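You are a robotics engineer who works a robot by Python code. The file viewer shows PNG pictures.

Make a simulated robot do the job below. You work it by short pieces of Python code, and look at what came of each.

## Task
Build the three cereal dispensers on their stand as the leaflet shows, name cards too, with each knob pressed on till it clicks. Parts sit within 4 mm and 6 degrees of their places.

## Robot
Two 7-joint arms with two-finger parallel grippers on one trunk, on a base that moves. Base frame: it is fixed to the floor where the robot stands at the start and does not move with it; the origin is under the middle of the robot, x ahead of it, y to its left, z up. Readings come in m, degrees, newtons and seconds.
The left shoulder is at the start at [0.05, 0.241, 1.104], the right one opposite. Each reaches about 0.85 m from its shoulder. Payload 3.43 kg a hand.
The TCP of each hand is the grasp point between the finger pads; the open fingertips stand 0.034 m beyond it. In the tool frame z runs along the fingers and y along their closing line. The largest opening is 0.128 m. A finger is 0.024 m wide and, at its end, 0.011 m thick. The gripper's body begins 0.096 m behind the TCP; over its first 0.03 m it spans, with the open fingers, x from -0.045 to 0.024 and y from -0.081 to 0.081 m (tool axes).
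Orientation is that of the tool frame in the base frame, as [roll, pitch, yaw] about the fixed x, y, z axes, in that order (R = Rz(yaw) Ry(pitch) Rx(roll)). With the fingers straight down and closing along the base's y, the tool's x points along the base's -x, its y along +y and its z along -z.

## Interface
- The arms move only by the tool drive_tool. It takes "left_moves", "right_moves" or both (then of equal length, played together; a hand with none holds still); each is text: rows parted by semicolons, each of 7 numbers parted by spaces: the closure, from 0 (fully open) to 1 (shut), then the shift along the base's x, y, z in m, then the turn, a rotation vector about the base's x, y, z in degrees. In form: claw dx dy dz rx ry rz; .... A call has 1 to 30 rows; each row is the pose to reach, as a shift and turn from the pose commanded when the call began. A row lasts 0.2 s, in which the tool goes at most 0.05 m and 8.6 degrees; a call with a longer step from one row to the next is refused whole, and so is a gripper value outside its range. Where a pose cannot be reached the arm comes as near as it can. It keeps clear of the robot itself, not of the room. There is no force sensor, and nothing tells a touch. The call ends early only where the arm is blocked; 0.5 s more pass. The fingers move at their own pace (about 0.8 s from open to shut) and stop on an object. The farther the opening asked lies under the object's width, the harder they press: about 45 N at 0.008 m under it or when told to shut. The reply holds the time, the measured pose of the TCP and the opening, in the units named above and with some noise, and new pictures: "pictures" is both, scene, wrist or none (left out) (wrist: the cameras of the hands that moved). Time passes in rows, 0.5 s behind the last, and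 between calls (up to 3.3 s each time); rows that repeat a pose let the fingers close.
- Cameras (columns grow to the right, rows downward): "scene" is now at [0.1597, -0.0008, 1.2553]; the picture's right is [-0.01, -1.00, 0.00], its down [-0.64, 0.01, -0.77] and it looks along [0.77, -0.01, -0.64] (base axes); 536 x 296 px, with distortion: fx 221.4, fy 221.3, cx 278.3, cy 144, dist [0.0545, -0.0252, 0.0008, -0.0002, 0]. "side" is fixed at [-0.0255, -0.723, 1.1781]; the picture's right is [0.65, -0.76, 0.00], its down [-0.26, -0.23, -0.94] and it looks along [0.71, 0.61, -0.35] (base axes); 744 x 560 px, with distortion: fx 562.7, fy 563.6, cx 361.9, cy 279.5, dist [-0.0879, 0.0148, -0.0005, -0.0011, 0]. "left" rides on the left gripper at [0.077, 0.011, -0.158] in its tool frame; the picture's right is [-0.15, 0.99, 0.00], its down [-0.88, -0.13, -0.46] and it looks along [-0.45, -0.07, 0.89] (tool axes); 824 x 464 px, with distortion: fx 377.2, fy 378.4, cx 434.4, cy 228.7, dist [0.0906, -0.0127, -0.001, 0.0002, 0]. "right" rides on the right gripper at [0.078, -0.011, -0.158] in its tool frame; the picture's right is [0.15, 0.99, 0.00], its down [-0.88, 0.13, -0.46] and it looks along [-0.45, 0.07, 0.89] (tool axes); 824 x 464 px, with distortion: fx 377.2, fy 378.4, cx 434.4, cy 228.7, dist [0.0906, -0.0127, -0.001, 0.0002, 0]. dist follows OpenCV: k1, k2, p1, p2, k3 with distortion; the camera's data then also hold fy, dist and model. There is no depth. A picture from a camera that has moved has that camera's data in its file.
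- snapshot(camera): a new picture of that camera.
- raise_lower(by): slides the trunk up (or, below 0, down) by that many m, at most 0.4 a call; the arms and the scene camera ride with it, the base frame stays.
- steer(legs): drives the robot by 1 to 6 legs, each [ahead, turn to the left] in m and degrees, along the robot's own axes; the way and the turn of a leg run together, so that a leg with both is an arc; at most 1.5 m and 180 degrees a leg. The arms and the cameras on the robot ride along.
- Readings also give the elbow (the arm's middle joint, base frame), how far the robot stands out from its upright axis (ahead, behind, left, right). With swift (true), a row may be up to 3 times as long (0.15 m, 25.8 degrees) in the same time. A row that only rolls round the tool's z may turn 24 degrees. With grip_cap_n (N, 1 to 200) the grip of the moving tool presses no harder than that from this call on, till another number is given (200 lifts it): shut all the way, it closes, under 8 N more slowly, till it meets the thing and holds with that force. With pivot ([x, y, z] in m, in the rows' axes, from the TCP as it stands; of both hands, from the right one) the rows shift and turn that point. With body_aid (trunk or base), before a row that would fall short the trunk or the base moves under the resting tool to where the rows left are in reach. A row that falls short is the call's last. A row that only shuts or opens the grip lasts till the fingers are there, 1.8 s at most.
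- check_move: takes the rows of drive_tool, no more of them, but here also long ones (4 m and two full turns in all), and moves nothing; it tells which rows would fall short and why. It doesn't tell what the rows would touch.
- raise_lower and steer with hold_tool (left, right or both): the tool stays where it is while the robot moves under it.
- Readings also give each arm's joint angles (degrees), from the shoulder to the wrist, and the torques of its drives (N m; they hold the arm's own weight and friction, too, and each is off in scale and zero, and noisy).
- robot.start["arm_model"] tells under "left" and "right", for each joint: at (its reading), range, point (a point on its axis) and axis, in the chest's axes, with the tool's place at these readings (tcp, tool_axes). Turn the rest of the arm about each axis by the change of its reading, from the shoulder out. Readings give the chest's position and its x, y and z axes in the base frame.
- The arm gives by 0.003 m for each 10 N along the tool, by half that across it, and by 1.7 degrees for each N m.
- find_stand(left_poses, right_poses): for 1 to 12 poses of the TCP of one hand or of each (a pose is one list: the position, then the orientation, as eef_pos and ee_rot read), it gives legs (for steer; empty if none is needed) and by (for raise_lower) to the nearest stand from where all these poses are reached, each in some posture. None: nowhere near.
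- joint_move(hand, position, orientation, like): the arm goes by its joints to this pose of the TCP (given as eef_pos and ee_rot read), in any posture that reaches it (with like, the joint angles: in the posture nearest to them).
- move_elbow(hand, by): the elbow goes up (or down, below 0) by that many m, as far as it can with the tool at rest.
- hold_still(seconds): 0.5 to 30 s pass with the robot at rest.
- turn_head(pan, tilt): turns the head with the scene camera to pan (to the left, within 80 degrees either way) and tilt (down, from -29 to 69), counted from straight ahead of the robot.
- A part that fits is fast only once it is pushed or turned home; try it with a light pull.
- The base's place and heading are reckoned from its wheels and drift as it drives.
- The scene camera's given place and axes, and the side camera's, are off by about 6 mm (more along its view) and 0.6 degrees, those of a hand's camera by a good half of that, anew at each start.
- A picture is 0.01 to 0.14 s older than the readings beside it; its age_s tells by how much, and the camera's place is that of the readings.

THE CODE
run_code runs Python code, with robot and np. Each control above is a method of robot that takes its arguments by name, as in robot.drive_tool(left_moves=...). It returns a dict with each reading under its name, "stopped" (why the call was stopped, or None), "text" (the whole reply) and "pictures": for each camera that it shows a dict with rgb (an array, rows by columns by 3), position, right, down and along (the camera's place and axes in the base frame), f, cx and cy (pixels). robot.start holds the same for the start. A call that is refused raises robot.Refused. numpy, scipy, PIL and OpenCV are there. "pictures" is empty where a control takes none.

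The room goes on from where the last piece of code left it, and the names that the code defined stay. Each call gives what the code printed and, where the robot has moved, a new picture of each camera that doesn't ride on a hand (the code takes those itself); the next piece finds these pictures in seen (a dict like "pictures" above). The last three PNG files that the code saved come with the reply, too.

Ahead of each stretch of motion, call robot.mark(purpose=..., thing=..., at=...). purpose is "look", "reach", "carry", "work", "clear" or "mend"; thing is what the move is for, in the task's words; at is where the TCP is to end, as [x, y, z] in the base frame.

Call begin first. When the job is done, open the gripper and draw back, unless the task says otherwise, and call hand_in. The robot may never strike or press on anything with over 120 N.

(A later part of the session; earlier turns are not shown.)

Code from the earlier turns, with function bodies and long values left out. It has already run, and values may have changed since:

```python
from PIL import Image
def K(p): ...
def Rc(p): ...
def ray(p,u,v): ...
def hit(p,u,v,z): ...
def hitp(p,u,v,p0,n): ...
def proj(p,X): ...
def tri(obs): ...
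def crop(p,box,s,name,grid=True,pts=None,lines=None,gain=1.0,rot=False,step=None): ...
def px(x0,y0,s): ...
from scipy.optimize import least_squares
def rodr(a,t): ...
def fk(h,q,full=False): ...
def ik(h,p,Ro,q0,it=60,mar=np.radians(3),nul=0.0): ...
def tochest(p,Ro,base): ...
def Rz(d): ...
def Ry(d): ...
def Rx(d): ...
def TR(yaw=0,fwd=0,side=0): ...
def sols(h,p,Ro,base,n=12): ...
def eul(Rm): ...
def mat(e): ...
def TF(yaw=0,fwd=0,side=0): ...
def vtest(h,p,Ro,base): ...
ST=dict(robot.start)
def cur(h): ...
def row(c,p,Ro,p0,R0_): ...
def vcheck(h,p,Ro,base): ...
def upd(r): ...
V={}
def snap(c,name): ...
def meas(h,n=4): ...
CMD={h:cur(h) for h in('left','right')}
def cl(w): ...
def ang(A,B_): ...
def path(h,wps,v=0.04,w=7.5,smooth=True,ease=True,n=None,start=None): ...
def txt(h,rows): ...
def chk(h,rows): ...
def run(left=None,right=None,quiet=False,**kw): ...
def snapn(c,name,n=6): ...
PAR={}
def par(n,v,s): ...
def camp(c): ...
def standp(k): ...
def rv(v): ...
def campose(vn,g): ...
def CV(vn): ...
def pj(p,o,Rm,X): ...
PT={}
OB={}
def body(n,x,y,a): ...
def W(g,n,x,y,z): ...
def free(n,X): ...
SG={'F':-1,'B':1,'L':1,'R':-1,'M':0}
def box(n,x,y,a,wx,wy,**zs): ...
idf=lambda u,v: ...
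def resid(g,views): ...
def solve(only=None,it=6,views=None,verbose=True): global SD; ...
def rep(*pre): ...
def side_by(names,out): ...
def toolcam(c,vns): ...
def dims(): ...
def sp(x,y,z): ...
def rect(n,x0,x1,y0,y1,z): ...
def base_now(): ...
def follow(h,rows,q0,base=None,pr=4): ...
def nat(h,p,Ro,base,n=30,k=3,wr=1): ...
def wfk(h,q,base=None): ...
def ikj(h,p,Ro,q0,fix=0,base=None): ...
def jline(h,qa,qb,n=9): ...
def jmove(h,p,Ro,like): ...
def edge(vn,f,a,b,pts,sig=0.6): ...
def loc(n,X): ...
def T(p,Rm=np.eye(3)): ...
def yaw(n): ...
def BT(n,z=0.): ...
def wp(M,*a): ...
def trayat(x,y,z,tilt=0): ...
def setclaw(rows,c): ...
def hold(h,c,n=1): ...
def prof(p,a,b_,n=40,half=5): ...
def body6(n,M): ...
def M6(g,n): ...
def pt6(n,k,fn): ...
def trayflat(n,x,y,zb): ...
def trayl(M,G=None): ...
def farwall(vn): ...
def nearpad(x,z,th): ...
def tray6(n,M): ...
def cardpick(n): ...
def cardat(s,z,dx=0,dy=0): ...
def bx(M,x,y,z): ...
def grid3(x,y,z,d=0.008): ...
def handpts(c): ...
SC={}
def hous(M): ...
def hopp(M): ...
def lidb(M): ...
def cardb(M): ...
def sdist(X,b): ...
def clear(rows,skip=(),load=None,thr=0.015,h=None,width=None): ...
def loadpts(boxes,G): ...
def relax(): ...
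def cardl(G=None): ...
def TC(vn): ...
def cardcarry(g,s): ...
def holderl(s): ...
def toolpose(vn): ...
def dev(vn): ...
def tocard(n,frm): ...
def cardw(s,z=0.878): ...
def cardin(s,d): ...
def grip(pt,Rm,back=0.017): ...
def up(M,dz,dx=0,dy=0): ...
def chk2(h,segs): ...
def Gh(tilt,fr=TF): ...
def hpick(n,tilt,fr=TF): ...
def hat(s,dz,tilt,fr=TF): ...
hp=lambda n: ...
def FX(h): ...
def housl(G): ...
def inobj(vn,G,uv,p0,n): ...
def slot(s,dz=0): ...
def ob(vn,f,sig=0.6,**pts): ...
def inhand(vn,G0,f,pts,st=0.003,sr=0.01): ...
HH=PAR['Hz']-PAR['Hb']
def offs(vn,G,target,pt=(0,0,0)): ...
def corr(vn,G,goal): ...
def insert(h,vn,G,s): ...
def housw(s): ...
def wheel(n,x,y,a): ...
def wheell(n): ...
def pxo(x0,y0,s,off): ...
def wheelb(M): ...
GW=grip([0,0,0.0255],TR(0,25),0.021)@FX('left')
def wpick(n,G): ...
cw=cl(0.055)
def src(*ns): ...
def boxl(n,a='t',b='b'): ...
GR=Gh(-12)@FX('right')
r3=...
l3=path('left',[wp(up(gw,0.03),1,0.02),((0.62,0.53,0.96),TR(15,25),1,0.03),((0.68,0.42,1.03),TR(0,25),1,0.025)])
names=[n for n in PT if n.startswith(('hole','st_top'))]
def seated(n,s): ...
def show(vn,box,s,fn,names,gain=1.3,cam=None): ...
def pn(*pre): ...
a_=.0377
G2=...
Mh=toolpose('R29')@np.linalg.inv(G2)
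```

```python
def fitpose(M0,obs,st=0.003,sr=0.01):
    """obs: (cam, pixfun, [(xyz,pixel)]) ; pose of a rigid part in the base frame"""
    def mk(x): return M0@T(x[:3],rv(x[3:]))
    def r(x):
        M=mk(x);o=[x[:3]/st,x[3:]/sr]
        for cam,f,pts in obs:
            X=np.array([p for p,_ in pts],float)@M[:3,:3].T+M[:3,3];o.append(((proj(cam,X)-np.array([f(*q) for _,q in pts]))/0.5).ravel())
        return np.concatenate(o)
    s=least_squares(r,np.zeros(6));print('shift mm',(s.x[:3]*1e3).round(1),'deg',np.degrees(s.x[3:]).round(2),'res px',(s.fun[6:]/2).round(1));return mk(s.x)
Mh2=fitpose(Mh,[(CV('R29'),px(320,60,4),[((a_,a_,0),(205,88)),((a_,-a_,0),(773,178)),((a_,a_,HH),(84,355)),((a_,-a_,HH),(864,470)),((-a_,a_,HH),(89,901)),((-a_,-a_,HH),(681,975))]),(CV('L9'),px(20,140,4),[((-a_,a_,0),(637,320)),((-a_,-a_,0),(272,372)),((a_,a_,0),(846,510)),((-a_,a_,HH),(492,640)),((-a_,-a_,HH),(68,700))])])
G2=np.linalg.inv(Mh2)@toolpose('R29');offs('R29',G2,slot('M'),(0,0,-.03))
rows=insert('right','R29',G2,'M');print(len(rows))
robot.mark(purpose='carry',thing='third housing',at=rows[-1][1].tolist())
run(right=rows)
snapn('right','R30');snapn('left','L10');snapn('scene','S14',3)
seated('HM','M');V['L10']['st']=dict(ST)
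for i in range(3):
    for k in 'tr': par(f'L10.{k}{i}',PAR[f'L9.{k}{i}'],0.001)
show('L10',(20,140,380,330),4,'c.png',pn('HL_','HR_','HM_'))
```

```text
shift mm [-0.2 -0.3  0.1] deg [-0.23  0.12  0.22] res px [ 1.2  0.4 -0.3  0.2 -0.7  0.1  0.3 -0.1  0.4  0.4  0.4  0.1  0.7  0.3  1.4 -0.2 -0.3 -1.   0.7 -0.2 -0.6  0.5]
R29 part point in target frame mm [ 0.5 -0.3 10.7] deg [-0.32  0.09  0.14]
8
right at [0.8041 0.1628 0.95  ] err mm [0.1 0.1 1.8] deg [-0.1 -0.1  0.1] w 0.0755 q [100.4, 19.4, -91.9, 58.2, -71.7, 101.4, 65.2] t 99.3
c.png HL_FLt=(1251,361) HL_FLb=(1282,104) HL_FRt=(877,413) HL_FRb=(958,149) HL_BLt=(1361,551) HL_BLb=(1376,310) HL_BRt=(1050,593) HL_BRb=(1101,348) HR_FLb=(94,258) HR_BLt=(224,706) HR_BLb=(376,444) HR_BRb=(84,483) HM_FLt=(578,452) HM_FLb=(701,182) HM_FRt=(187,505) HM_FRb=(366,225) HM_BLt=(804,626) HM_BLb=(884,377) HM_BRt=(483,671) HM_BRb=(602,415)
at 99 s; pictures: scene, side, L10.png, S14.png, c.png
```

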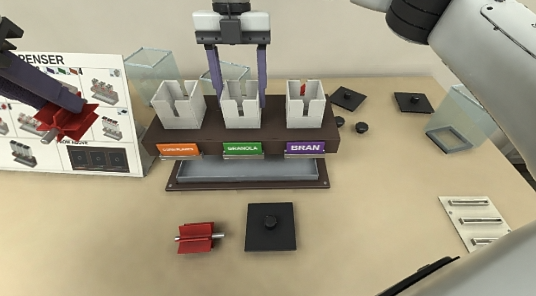

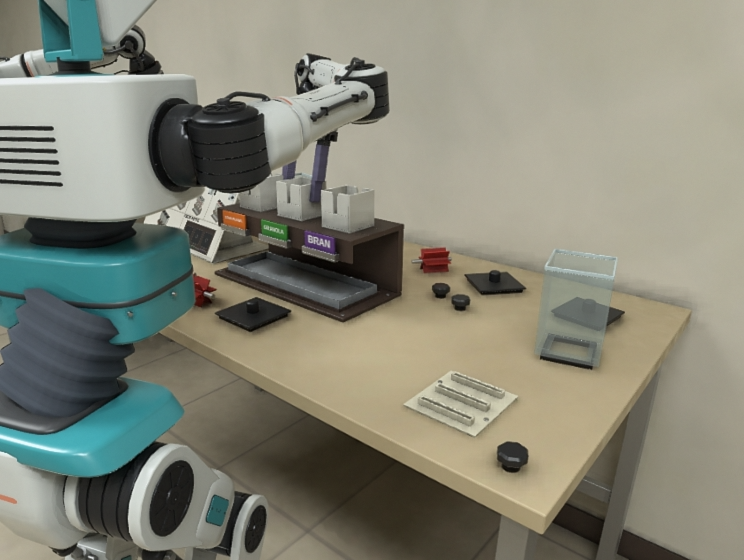

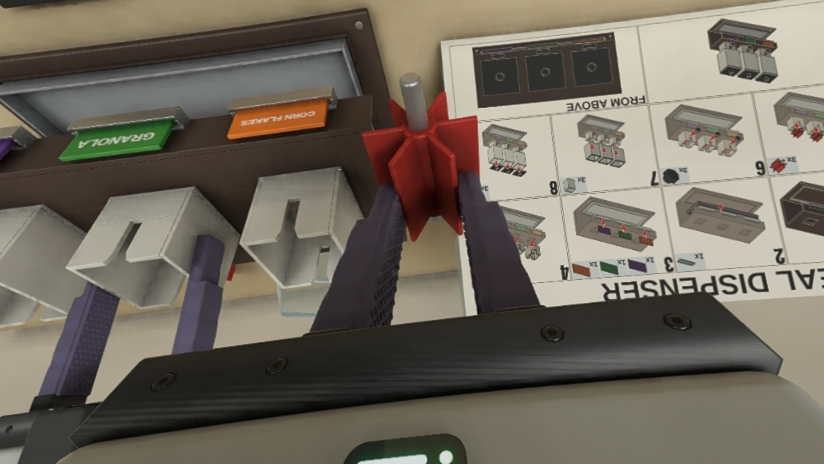

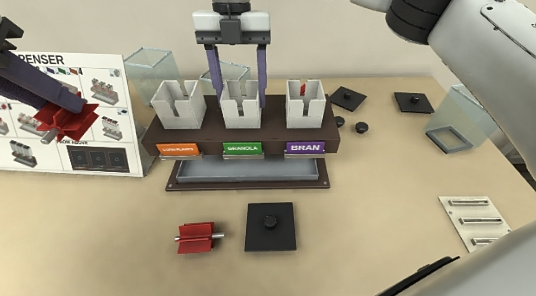

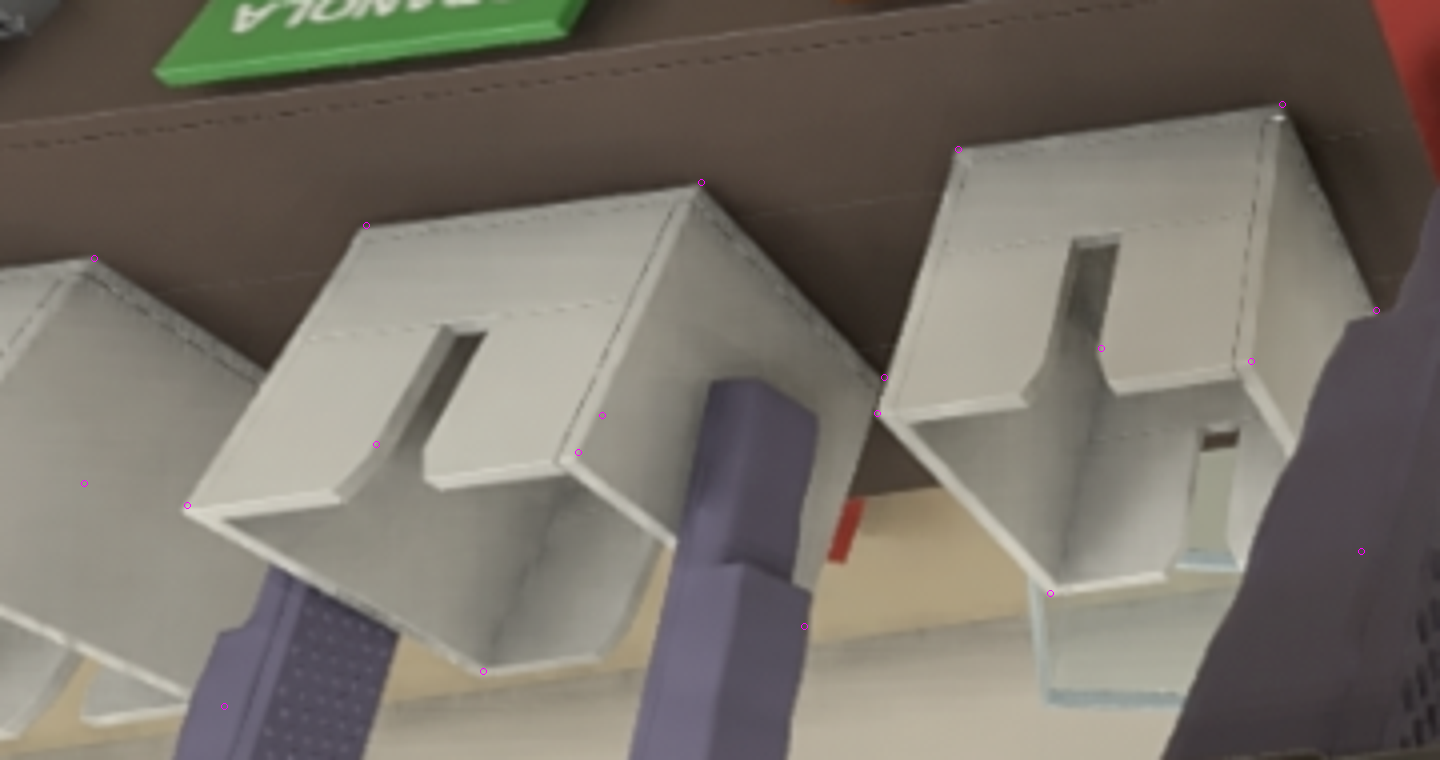

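```python
SC['H2']=hous(slot('M'))
AX=0.0375
def wslot(s,dz=0):
    n='H'+s;return T([PAR[n+'.x'],PAR[n+'.y'],PAR['zs']+AX+dz],Rz(np.degrees(PAR[n+'.a'])))
for lam in(35,40,45,50,55):
    G3=grip([-0.00755,0,0],TF(90,lam),0.022)@FX('right');g3=wpick('W3',G3);pre=g3@T([0.0,0,-0.055])
    c=cl(0.105)
    r1=path('right',[wp(up(T(*CMD['right']),0.06),c,0.03),((0.86,0.06,1.035),TF(15,10),0.1),((0.98,-0.06,0.92),TF(45,lam-5),0),wp(pre,0,0.03)],start=(c,*CMD['right']))
    r2=path('right',[wp(g3,0,0.02)],start=r1[-1])
    print(lam,g3[:3,3],len(r1),chk2('right',[r1,r2]));clear(r1+r2,skip=['W3'])
```

```text
35 [ 1.0604 -0.0132  0.7648] 16 every row is in reach
clear: fing-H2 14.0@0.5, fing-table 10.2@19.0
40 [ 1.0594 -0.0144  0.7636] 17 every row is in reach
clear: fing-H2 14.0@0.5, fing-table 10.1@20.0
45 [ 1.0586 -0.0155  0.7623] 17 every row is in reach
clear: fing-H2 14.0@0.5, fing-table 10.1@20.0
50 [ 1.0578 -0.0166  0.7609] 18 every row is in reach
clear: fing-H2 14.0@0.5, fing-table 10.2@21.0
55 [ 1.0571 -0.0175  0.7594] 18 every row is in reach
clear: fing-H2 14.0@0.5, fing-table 10.5@21.0
at 99 s; pictures: scene, side
```

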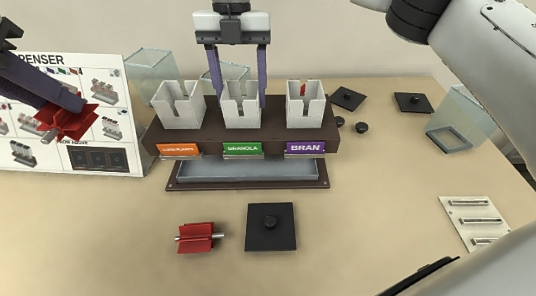

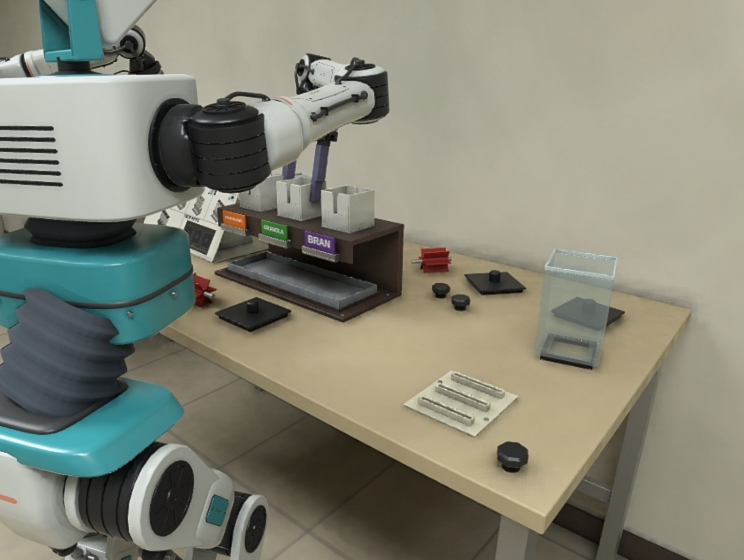

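```python
from scipy.spatial import cKDTree
def hh(l,r):
    N=max(len(l),len(r));l=l+[l[-1]]*(N-len(l));r=r+[r[-1]]*(N-len(r));d=[]
    for a,b in zip(l,r):
        A=np.vstack(handpts(a[0]))@a[2].T+a[1];B=np.vstack(handpts(b[0]))@b[2].T+b[1];d.append(cKDTree(A).query(B)[0].min())
    print('hand-hand min mm %.0f at row %d'%(min(d)*1e3,np.argmin(d)))
def wpt(k):
    if k=='long': return (-PAR['wl'],0,0)
    if k=='short': return (PAR['ws'],0,0)
    X=np.array([*PT['W1_'+k](PAR),1]);return tuple((np.linalg.inv(BT('W1',PAR['wz']))@X)[:3])
WK=[f'{e}{p}' for e in 'ls' for p in(0,60,120,180,240,300)]+['long']
def wshow(vn,G,box,s,fn,keys=WK,gain=1.3):
    Gi=np.linalg.inv(G);X=[(Gi@[*wpt(k),1])[:3] for k in keys];cam=TC(vn);crop(cam,box,s,fn,pts=X,grid=False,gain=gain)
    print(' '.join('%s=(%d,%d)'%(k,*((q-box[:2]+.5)*s)) for k,q in zip(keys,proj(cam,X))))
wshow('L10',GW,(340,60,520,260),5,'a.png')
lam=45;G3=grip([-0.00755,0,0],TF(90,lam),0.022)@FX('right');g3=wpick('W3',G3);pre=g3@T([0.0,0,-0.055])
r1=path('right',[wp(up(T(*CMD['right']),0.06),c,0.03),((0.86,0.06,1.035),TF(15,10),0.1),((0.98,-0.06,0.92),TF(45,lam-5),0),wp(pre,0,0.03)],start=(c,*CMD['right']))
hvL=wslot('L',0.072)@GW
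l1=hold('left',1,5)+path('left',[((0.75,0.34,1.05),None,1,0.025),wp(hvL,1,0.015)])
hh(l1,r1);clear(l1,skip=['W1'],load=loadpts(wheelb(np.eye(4)),GW),width=0.032);print(len(l1),len(r1),hvL[:3,3],chk('left',l1))
```

```text
l0=(682,297) l60=(561,491) l120=(251,536) l180=(110,383) l240=(252,213) l300=(517,172) s0=(702,713) s60=(609,888) s120=(368,920) s180=(249,775) s240=(355,618) s300=(568,588) long=(348,109)
hand-hand min mm 186 at row 2
clear: load-H1 7.7@14.0
15 17 [0.7921 0.2967 1.0336] every row is in reach
at 99 s; pictures: scene, side, a.png
```

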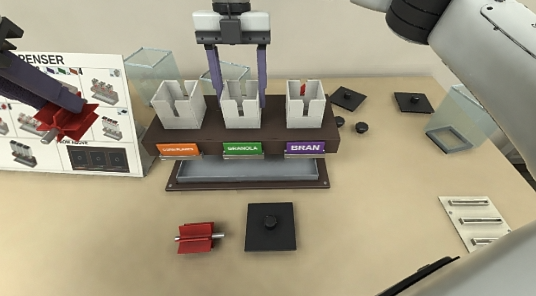

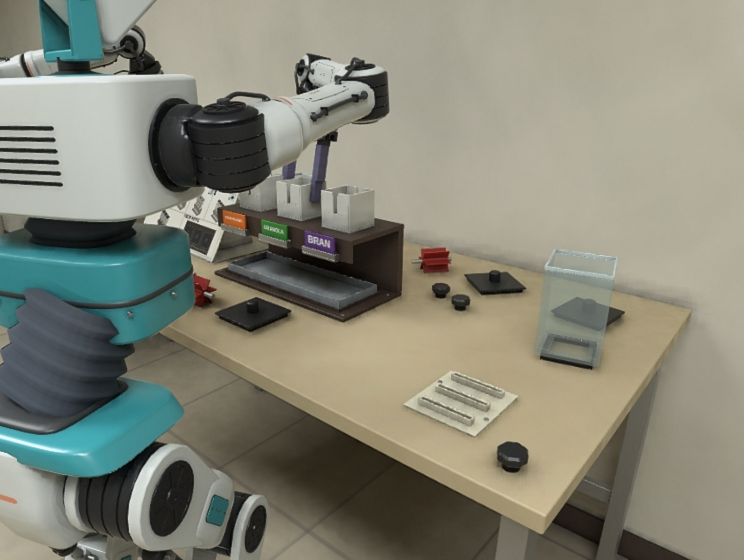

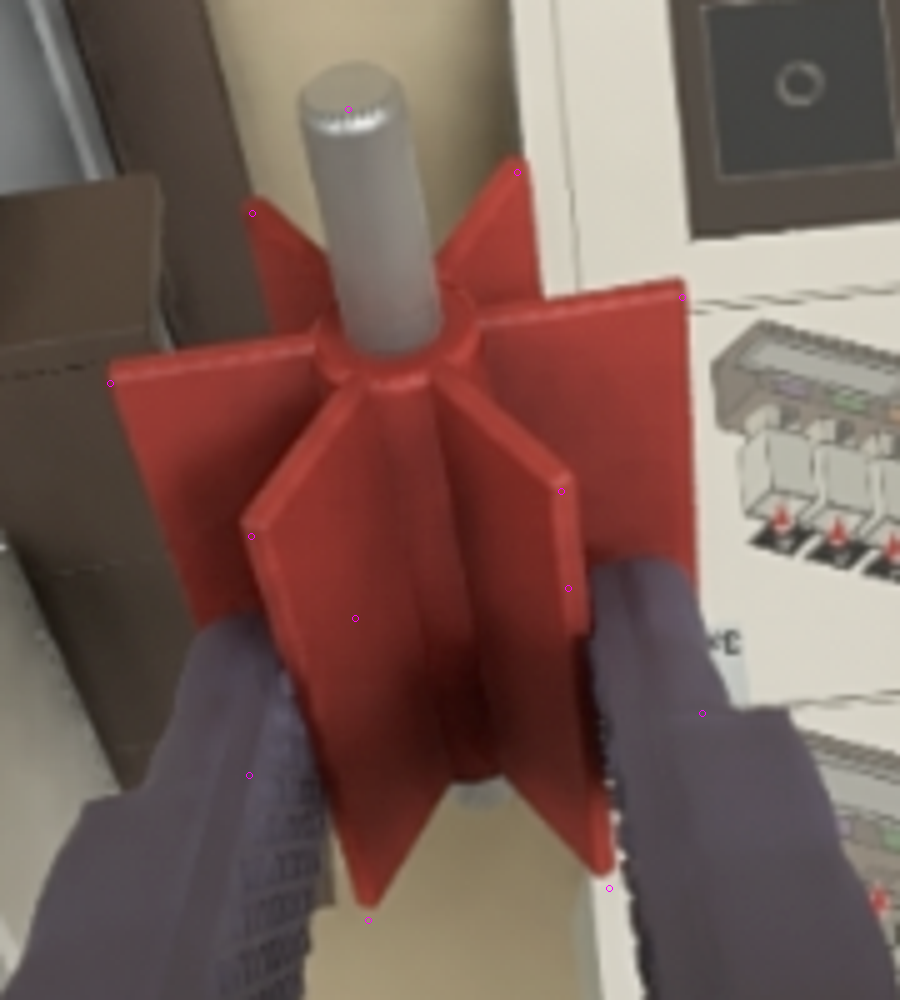

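```python
def wfit(vn,G,f,**k): return inhand(vn,G,f,[(wpt(n),q) for n,q in k.items()])
GW1=wfit('L10',GW,px(340,60,5),l0=(684,284),l60=(567,478),l120=(251,523),l180=(111,370),l240=(252,203),l300=(516,160),s60=(605,874),s120=(368,906),long=(351,94))
hvL=wslot('L',0.072)@GW1
l1=hold('left',1,5)+path('left',[((0.75,0.34,1.05),None,1,0.025),wp(hvL,1,0.015)])
robot.mark(purpose='clear',thing='third housing',at=CMD['right'][0].tolist())
run(right=hold('right',c))
robot.mark(purpose='carry',thing='first paddle wheel (right hand goes for the far wheel)',at=(wslot('L')@GW1)[:3,3].tolist())
run(right=r1,left=l1)
snapn('right','R31');snapn('left','L11');snapn('scene','S15',3)
ob('R31',px(0,0,1));ob('L11',px(0,0,1))
Image.fromarray(V['R31']['rgb']).save('a.png');Image.fromarray(V['L11']['rgb']).save('b.png')
show('L11',(140,40,580,340),3,'c.png',pn('HL_','HM_','st_top'))
```

```text
in hand: shift mm [-0.6  0.  -1.5] deg [-0.3   0.26 -0.31] max px 0.75
right at [0.8046 0.163  0.9482] err mm [0.6 0.3 0. ] deg [-0.1 -0.1  0.1] w 0.1048 q [100.3, 19.3, -92.0, 58.2, -71.7, 101.2, 65.2] t 100.1
left at [0.792  0.2965 1.0351] err mm [-0.4  0.1 -0. ] deg [-0.2  0.1 -0.2] w 0.0313 q [106.9, 11.8, -85.6, 71.9, -91.9, 82.3, -142.6] t 104.0
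right at [ 1.0344 -0.0455  0.8013] err mm [-0.8  1.1  0.1] deg [-0.  -0.1  0.1] w 0.1277 q [73.4, 56.9, -86.0, 59.6, -63.4, 38.7, -42.8] t 104.0
c.png st_topBL=(1126,321) HL_FLt=(1034,81) HL_FRt=(627,145) HL_BLt=(1039,386) HL_BLb=(999,195) HL_BRt=(725,430) HL_BRb=(728,236) HM_FLt=(312,185) HM_FRb=(47,26) HM_BLt=(483,461) HM_BLb=(520,264) HM_BRt=(168,502) HM_BRb=(251,299)
at 104 s; pictures: scene, side, a.png, b.png, c.png
```

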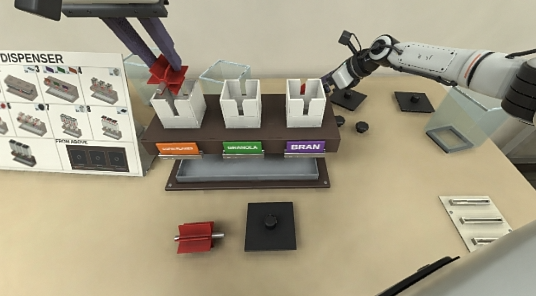

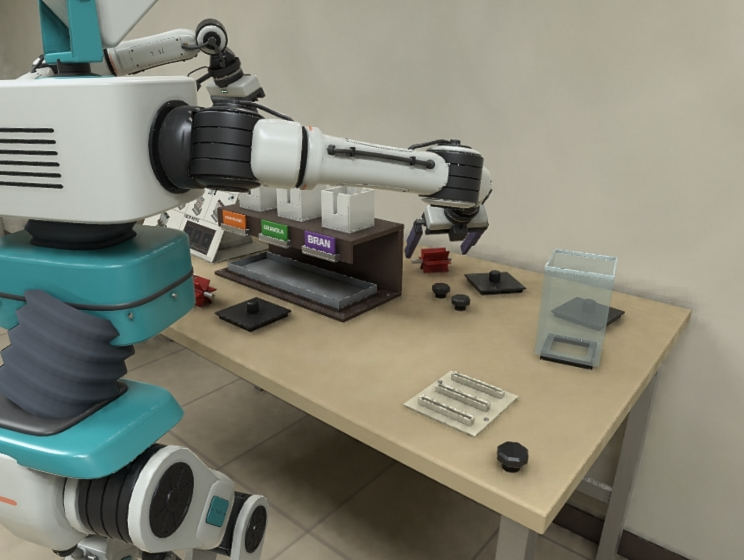

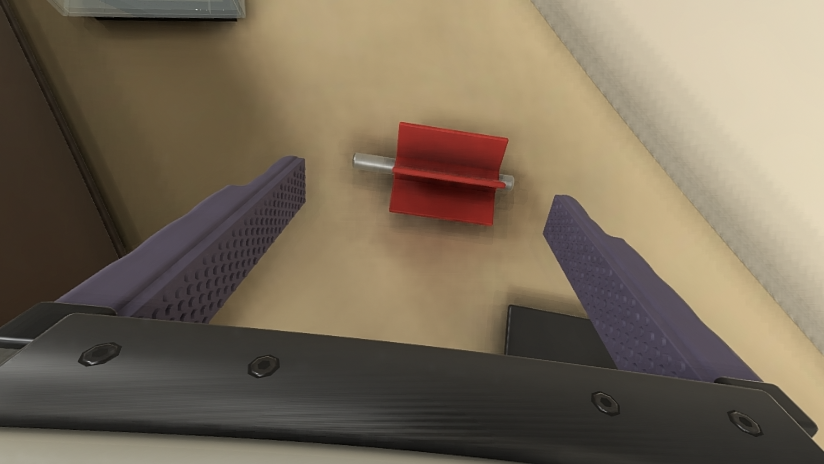

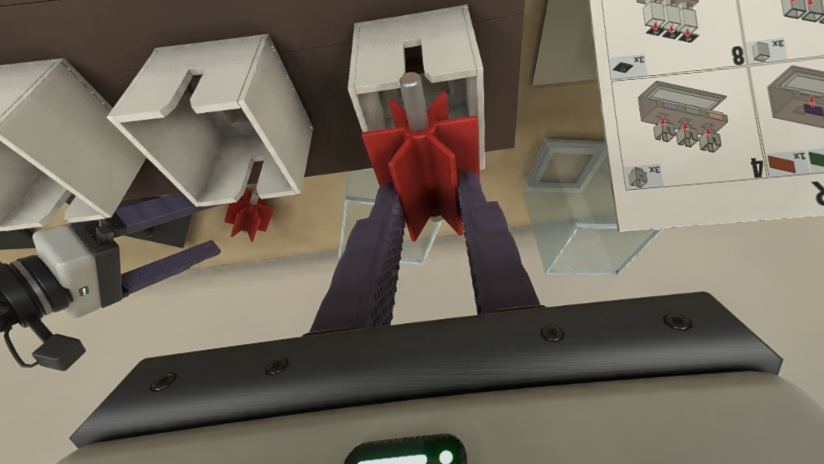

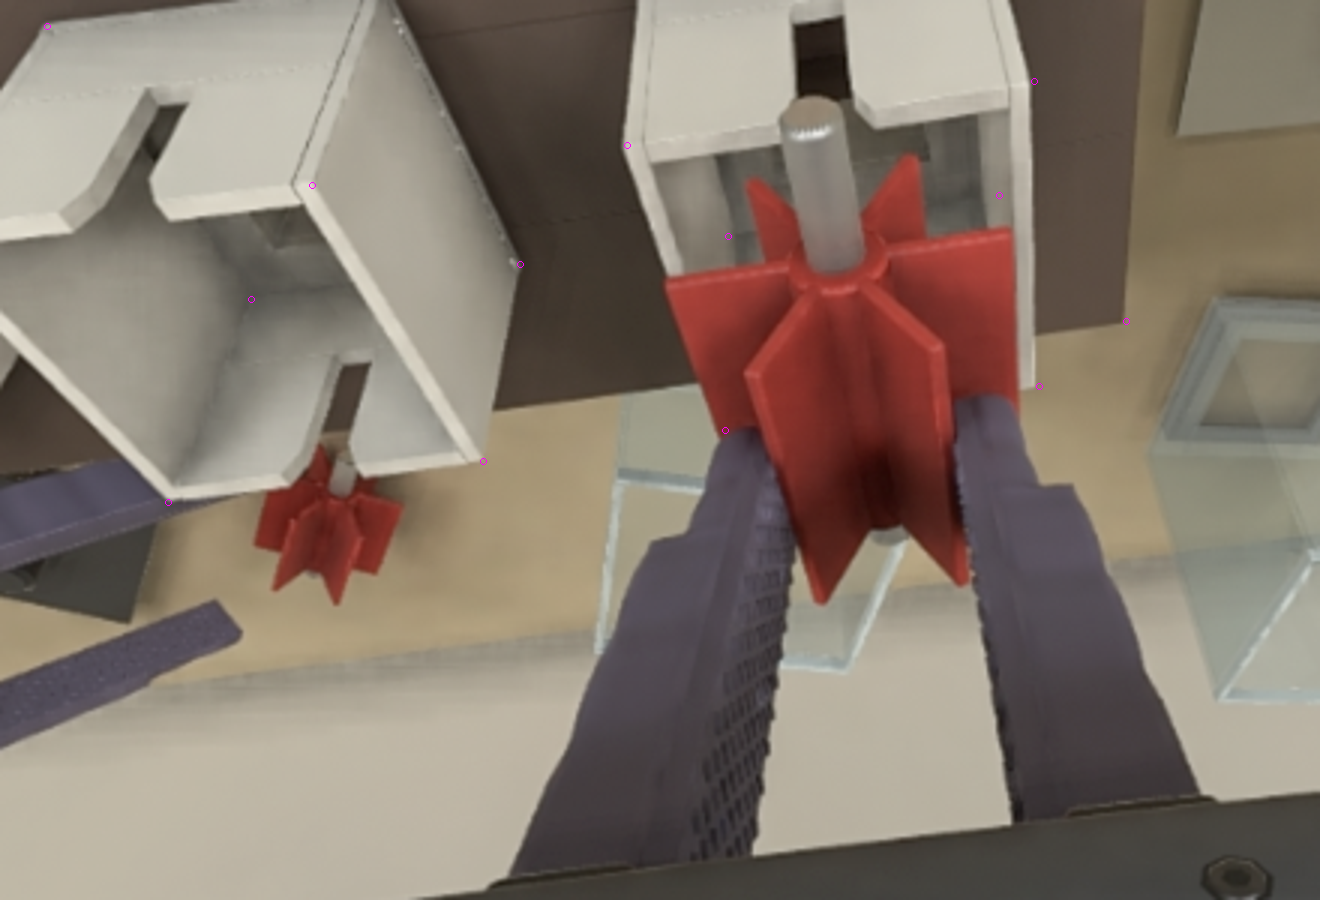

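```python
show('L11',(330,0,530,200),5,'a.png',pn('HL_','st_top'))
show('R31',(340,110,530,240),6,'b.png',pn('W3_'))
show('L11',(200,180,300,260),8,'c.png',pn('W3_'))
```

```text
a.png st_topBL=(928,735) HL_FLt=(774,335) HL_FLb=(693,19) HL_FRt=(95,441) HL_FRb=(128,114) HL_BLt=(782,843) HL_BLb=(715,526) HL_BRt=(258,917) HL_BRb=(264,594)
b.png W3_long=(73,306) W3_l0=(360,96) W3_s0=(938,185) W3_l60=(344,79) W3_s60=(998,179) W3_l120=(301,360) W3_s120=(982,459) W3_l180=(281,609) W3_s180=(903,695) W3_l240=(304,566) W3_s240=(856,643) W3_l300=(339,331) W3_s300=(873,409) W3_short=(1018,445)
c.png W3_long=(453,100) W3_l0=(596,230) W3_s0=(526,412) W3_l60=(484,312) W3_s60=(418,496) W3_l120=(304,267) W3_s120=(249,459) W3_l180=(247,137) W3_s180=(197,335) W3_l240=(370,61) W3_s240=(315,257) W3_l300=(539,109) W3_s300=(474,297) W3_short=(357,404)
at 104 s; pictures: a.png, b.png, c.png
```

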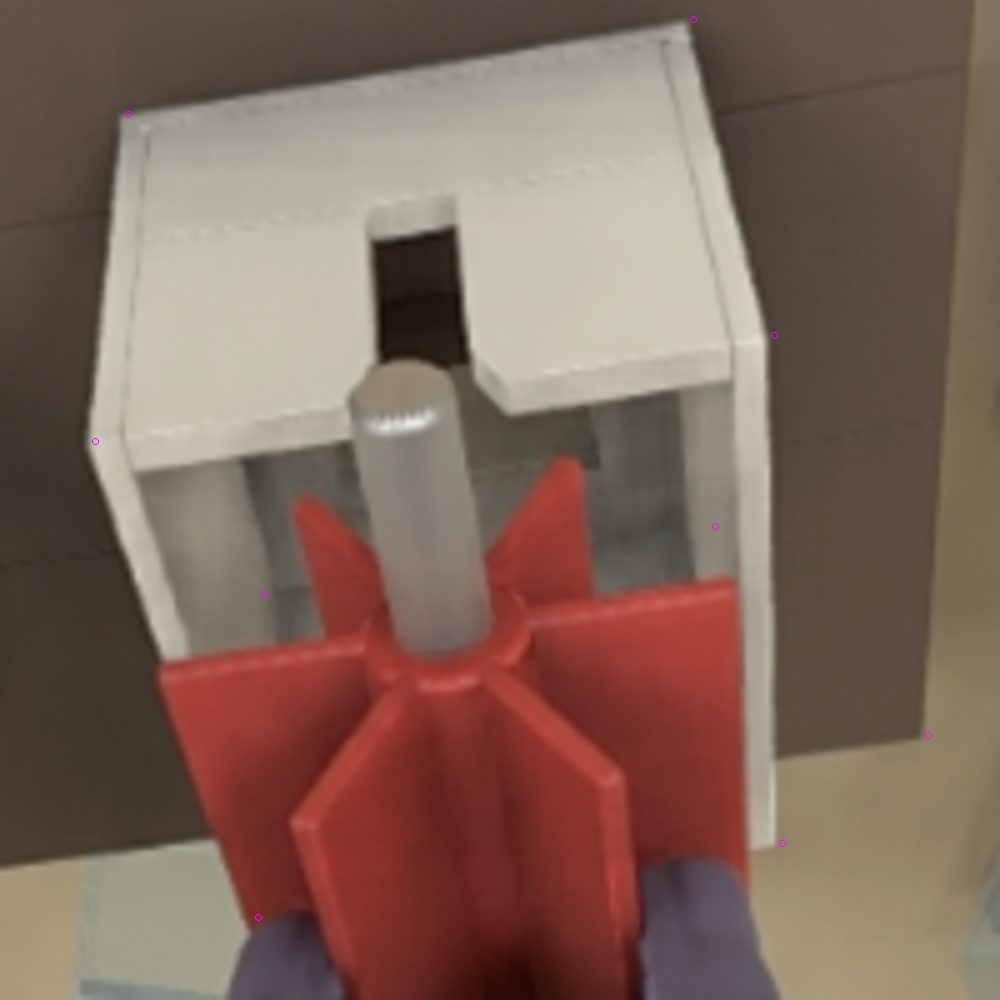

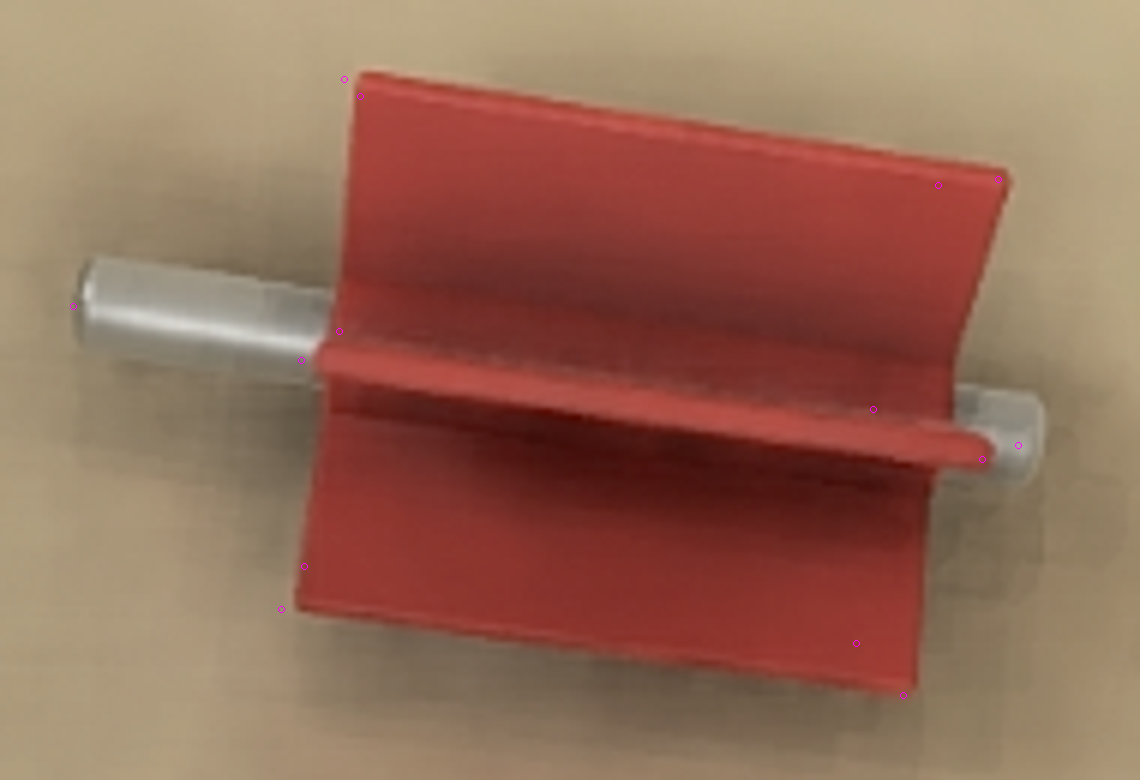

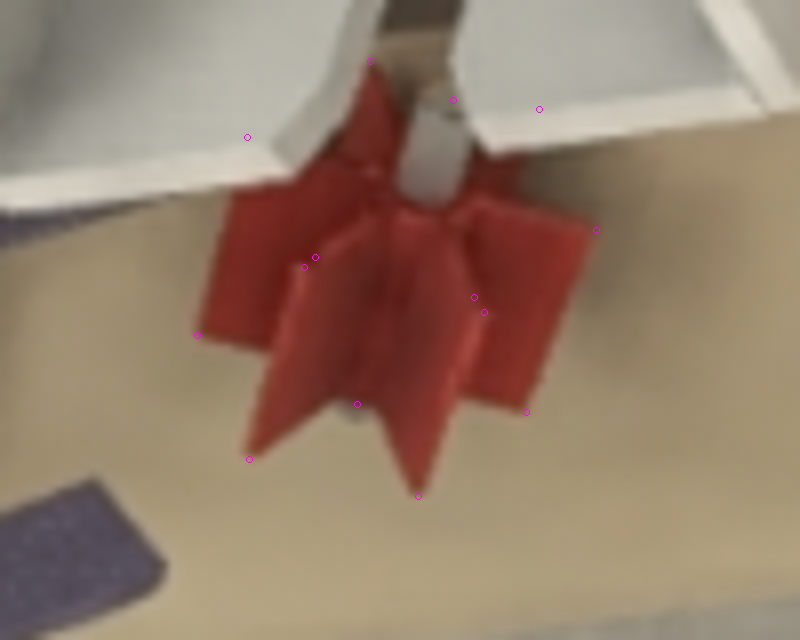

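```python
ob('L11',px(330,0,5),0.5,HL_FLb=(688,21),HL_FRb=(121,115),HL_FLt=(765,338),HL_FRt=(88,442),HL_BLt=(775,846),st_topBL=(923,737))
ob('L11',px(140,40,3),0.5,HM_FLt=(309,183),HM_FRb=(44,24),HM_BLt=(482,461),HM_BLb=(520,264),HM_BRt=(165,503))
ob('L11',px(200,180,8),0.5,W3_l0=(594,230),W3_s0=(525,411),W3_s60=(418,497),W3_s120=(248,459),W3_s180=(198,336),W3_l120=(301,266,1.5))
ob('R31',px(340,110,6),0.5,W3_l60=(359,80),W3_s60=(1011,179),W3_l120=(314,357),W3_s120=(994,453),W3_l180=(298,603),W3_s180=(917,686))
ob('L10',px(20,140,4),0.5,HM_FLb=(699,184),HM_FRb=(362,227),HM_FRt=(180,509),HM_FLt=(574,456,1.5),HM_BRt=(481,673),holeL_FL=(0,0)) if 0 else None
solve(only=['L11','R31','W3','HL','HM'],views=[v for v in OB if v in('L11','R31','L9','R29') or any(k.startswith('W3') for k in OB[v])]);rep('HL','HM','W3','L11','R31');dev('L11');dev('R31')
offs('L11',GW1,wslot('L'))
l2=path('left',[wp(corr('L11',GW1,wslot('L',0.066)),1,0.003),wp(corr('L11',GW1,wslot('L',0.055)),1,0.006),wp(corr('L11',GW1,wslot('L',0.0)),1,0.011)],ease=False)
g3=corr('R31',G3,BT('W3',PAR['wz']));r2=path('right',[wp(g3,0,0.015)])
print(len(l2),len(r2),chk('left',l2),chk('right',r2));clear(r2)
# the left fingers against the housing's walls at the end
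Hl=wslot('L',-AX);walls=[bx(Hl,(-.0378,-.0335),(-.0378,.0378),(0,.0747)),bx(Hl,(.0335,.0378),(-.0378,.0378),(0,.0747)),bx(Hl,(-.0378,.0378),(-.0378,-.0335),(0,.0747)),bx(Hl,(-.0378,.0378),(.0335,.0378),(0,.0747))]
M=wslot('L')@GW1
for w_ in(0.0313,0.038,0.041):
    X=handpts(cl(w_))[0]@M[:3,:3].T+M[:3,3];print(w_,[round(sdist(X,b)*1e3,1) for b in walls])
```

```text
side0 rms 0.77 []
R1 rms 0.69 []
R6 rms 0.67 []
L5 rms 0.57 []
R29 rms 0.75 []
L9 rms 0.65 []
L11 rms 0.45 []
R31 rms 0.68 []
HL .x=801.07(0.10) .y=296.67(0.09) .a=0.19(0.09)
HM .x=800.77(0.24) .y=162.66(0.27) .a=0.21(0.17)
W3 .x=1074.65(0.24) .y=-8.06(0.25) .a=-36.86(0.18)
L11 .t0=0.07(0.33) .r0=-0.05(0.06) .t1=1.08(0.31) .r1=-0.00(0.06) .t2=-0.13(0.41) .r2=-0.02(0.05)
R31 .t0=-1.35(0.47) .r0=0.01(0.10) .t1=0.01(0.47) .r1=0.05(0.10) .t2=0.66(0.57) .r2=0.01(0.10)
true - commanded mm [-0.2  0.1 -1.3] deg [-0.25  0.04 -0.11]
true - commanded mm [-2.1  1.2  0.3] deg [-0.09 -0.03  0.04]
L11 part point in target frame mm [-0.3 -0.1 70.7] deg [-0.25  0.05 -0.08]
9 5 every row is in reach every row is in reach
clear: fing-W3 11.9@4.0, fing-table 9.7@4.0
0.0313 [np.float64(14.4), np.float64(16.2), np.float64(3.5), np.float64(4.0)]
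0.038 [np.float64(14.4), np.float64(16.2), np.float64(3.2), np.float64(3.5)]
0.041 [np.float64(14.4), np.float64(16.2), np.float64(1.7), np.float64(2.0)]
at 104 s; pictures: scene, side
```

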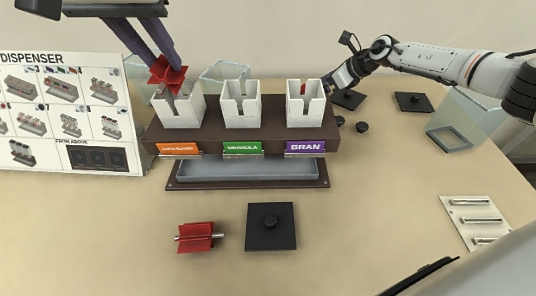

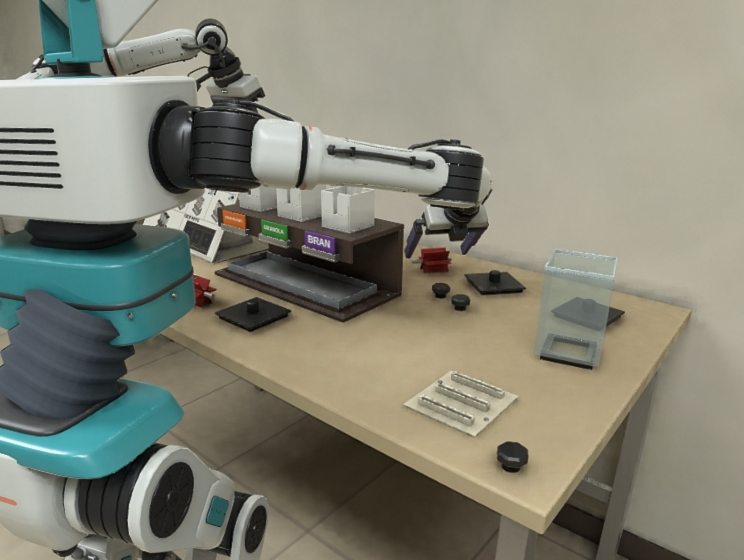

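```python
robot.mark(purpose='carry',thing='first paddle wheel (right hand reaches the far wheel)',at=l2[-1][1].tolist())
run(left=l2,right=r2)
robot.mark(purpose='reach',thing='far paddle wheel',at=g3[:3,3].tolist())
run(right=hold('right',1.,3),grip_cap_n=25)
snapn('right','R32');snapn('left','L12');snapn('scene','S16',3)
ob('R32',px(0,0,1));ob('L12',px(0,0,1))
wshow('R32',G3,(290,110,590,290),4,'a.png',keys=['l60','s60','l120','s120','l180','s180','long','short'])
show('L12',(290,30,570,300),4,'b.png',pn('HL_','st_top'))
```

```text
left at [0.7915 0.2956 0.9651] err mm [-1.2 -0.7  0.6] deg [-0.   0.  -0.3] w 0.0313 q [100.9, 13.8, -89.5, 77.9, -97.3, 76.4, -138.4] t 106.2
right at [ 1.0595 -0.0173  0.7606] err mm [-1.3 -0.6 -1.5] deg [-0.1  0.1 -0. ] w 0.1277 q [69.4, 45.0, -82.4, 42.5, -59.4, 39.6, -51.8] t 106.2
right at [ 1.0598 -0.0177  0.7606] err mm [-1.  -1.  -1.5] deg [-0.2  0.  -0.1] w 0.1 q [69.4, 44.9, -82.4, 42.3, -59.4, 39.6, -51.9] t 108.3
l60=(376,152) s60=(936,235) l120=(335,401) s120=(926,482) l180=(326,594) s180=(853,662) long=(153,333) short=(946,443)
b.png st_topBL=(962,698) HL_FLt=(866,504) HL_FLb=(765,135) HL_FRt=(192,602) HL_FRb=(230,221) HL_BLt=(851,885) HL_BLb=(774,540) HL_BRt=(354,951) HL_BRb=(360,601)
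at 108 s; pictures: scene, side, S16.png, a.png, b.png
```

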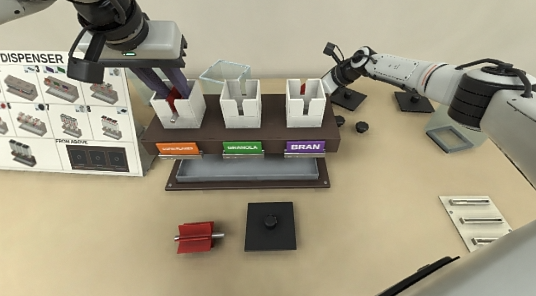

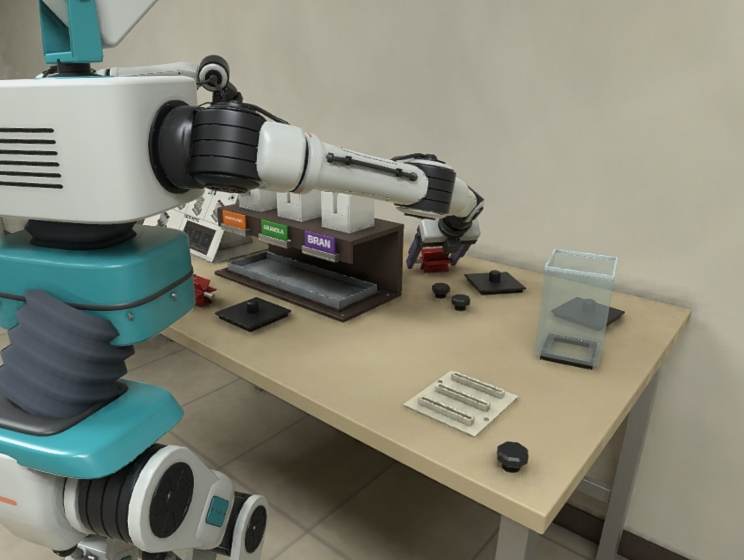

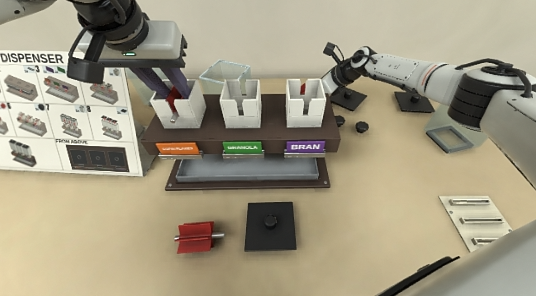

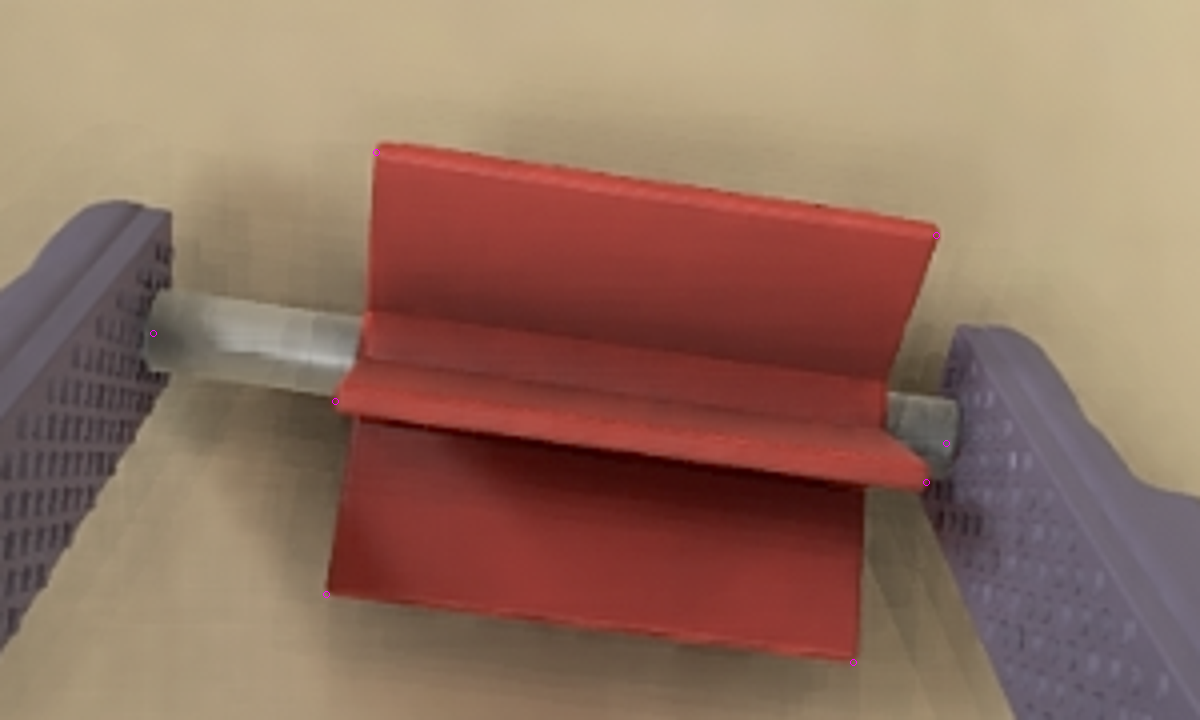

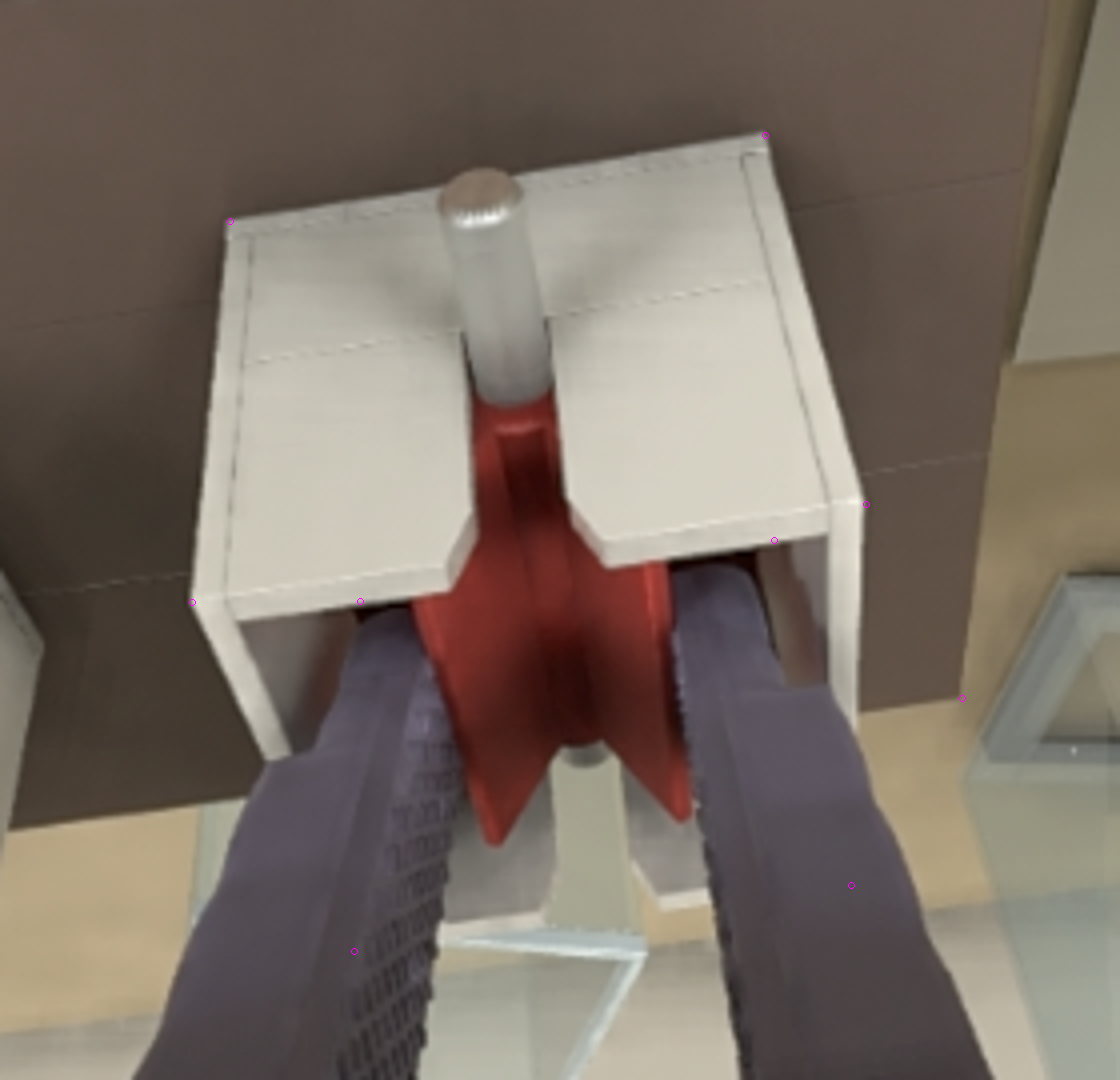

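```python
G3a=wfit('R32',G3,px(290,110,4),l60=(378,150),s60=(938,232),l120=(334,400),s120=(927,478),l180=(327,592),s180=(857,657))
SC['W1']=wheelb(wslot('L'))
co=cl(0.038);gw=wpick('W2',GW);prew=gw@T([0,0,-0.03]);prew=up(prew,0.03)
l1=path('left',[wp(up(T(*CMD['left']),0.035),co,0.015),wp(up(T(*CMD['left']),0.075,-0.01),co,0.03),((0.66,0.275,1.02),TR(30,25),cw),((0.585,0.24,0.92),TR(80,25),cw),wp(prew,cw,0.03)],start=(co,*CMD['left']))
hvR=wslot('R',0.072)@G3a;g3=T(*CMD['right'])
r1=path('right',[wp(up(g3,0.03,-0.006,-0.008),1,0.02),((1.0,-0.045,0.93),TF(60,45),1),((0.91,-0.02,1.02),TF(80,45),1),wp(up(hvR,0.018,0.02),1),wp(hvR,1,0.015)])
print(len(l1),len(r1),chk('left',l1),chk('right',r1));hh(l1,r1)
clear(l1,skip=['W1','H1']);clear(l1[3:]);clear(r1,skip=['W3'],load=loadpts(wheelb(np.eye(4)),G3a),width=0.1)
Hr=wslot('R',-AX);M=wslot('R')@G3a
for w_ in(0.1,0.115):
    F,Hh=handpts(cl(w_));print([round(sdist(X@M[:3,:3].T+M[:3,3],b)*1e3,1) for X in(F,Hh) for b in(hous(Hr)[0],SC['stand'][0])])
```

```text
in hand: shift mm [0.1 0.4 0.3] deg [ 0.19 -0.27  0.05] max px 0.45
18 14 every row is in reach every row is in reach
hand-hand min mm 161 at row 17
clear: all > 15 mm
clear: all > 15 mm
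clear: load-table 9.0@0.0, load-H3 7.7@13.0
[np.float64(3.7), np.float64(19.6), np.float64(64.9), np.float64(99.7)]
[np.float64(11.2), np.float64(19.6), np.float64(64.9), np.float64(99.7)]
at 108 s; pictures: scene, side
```

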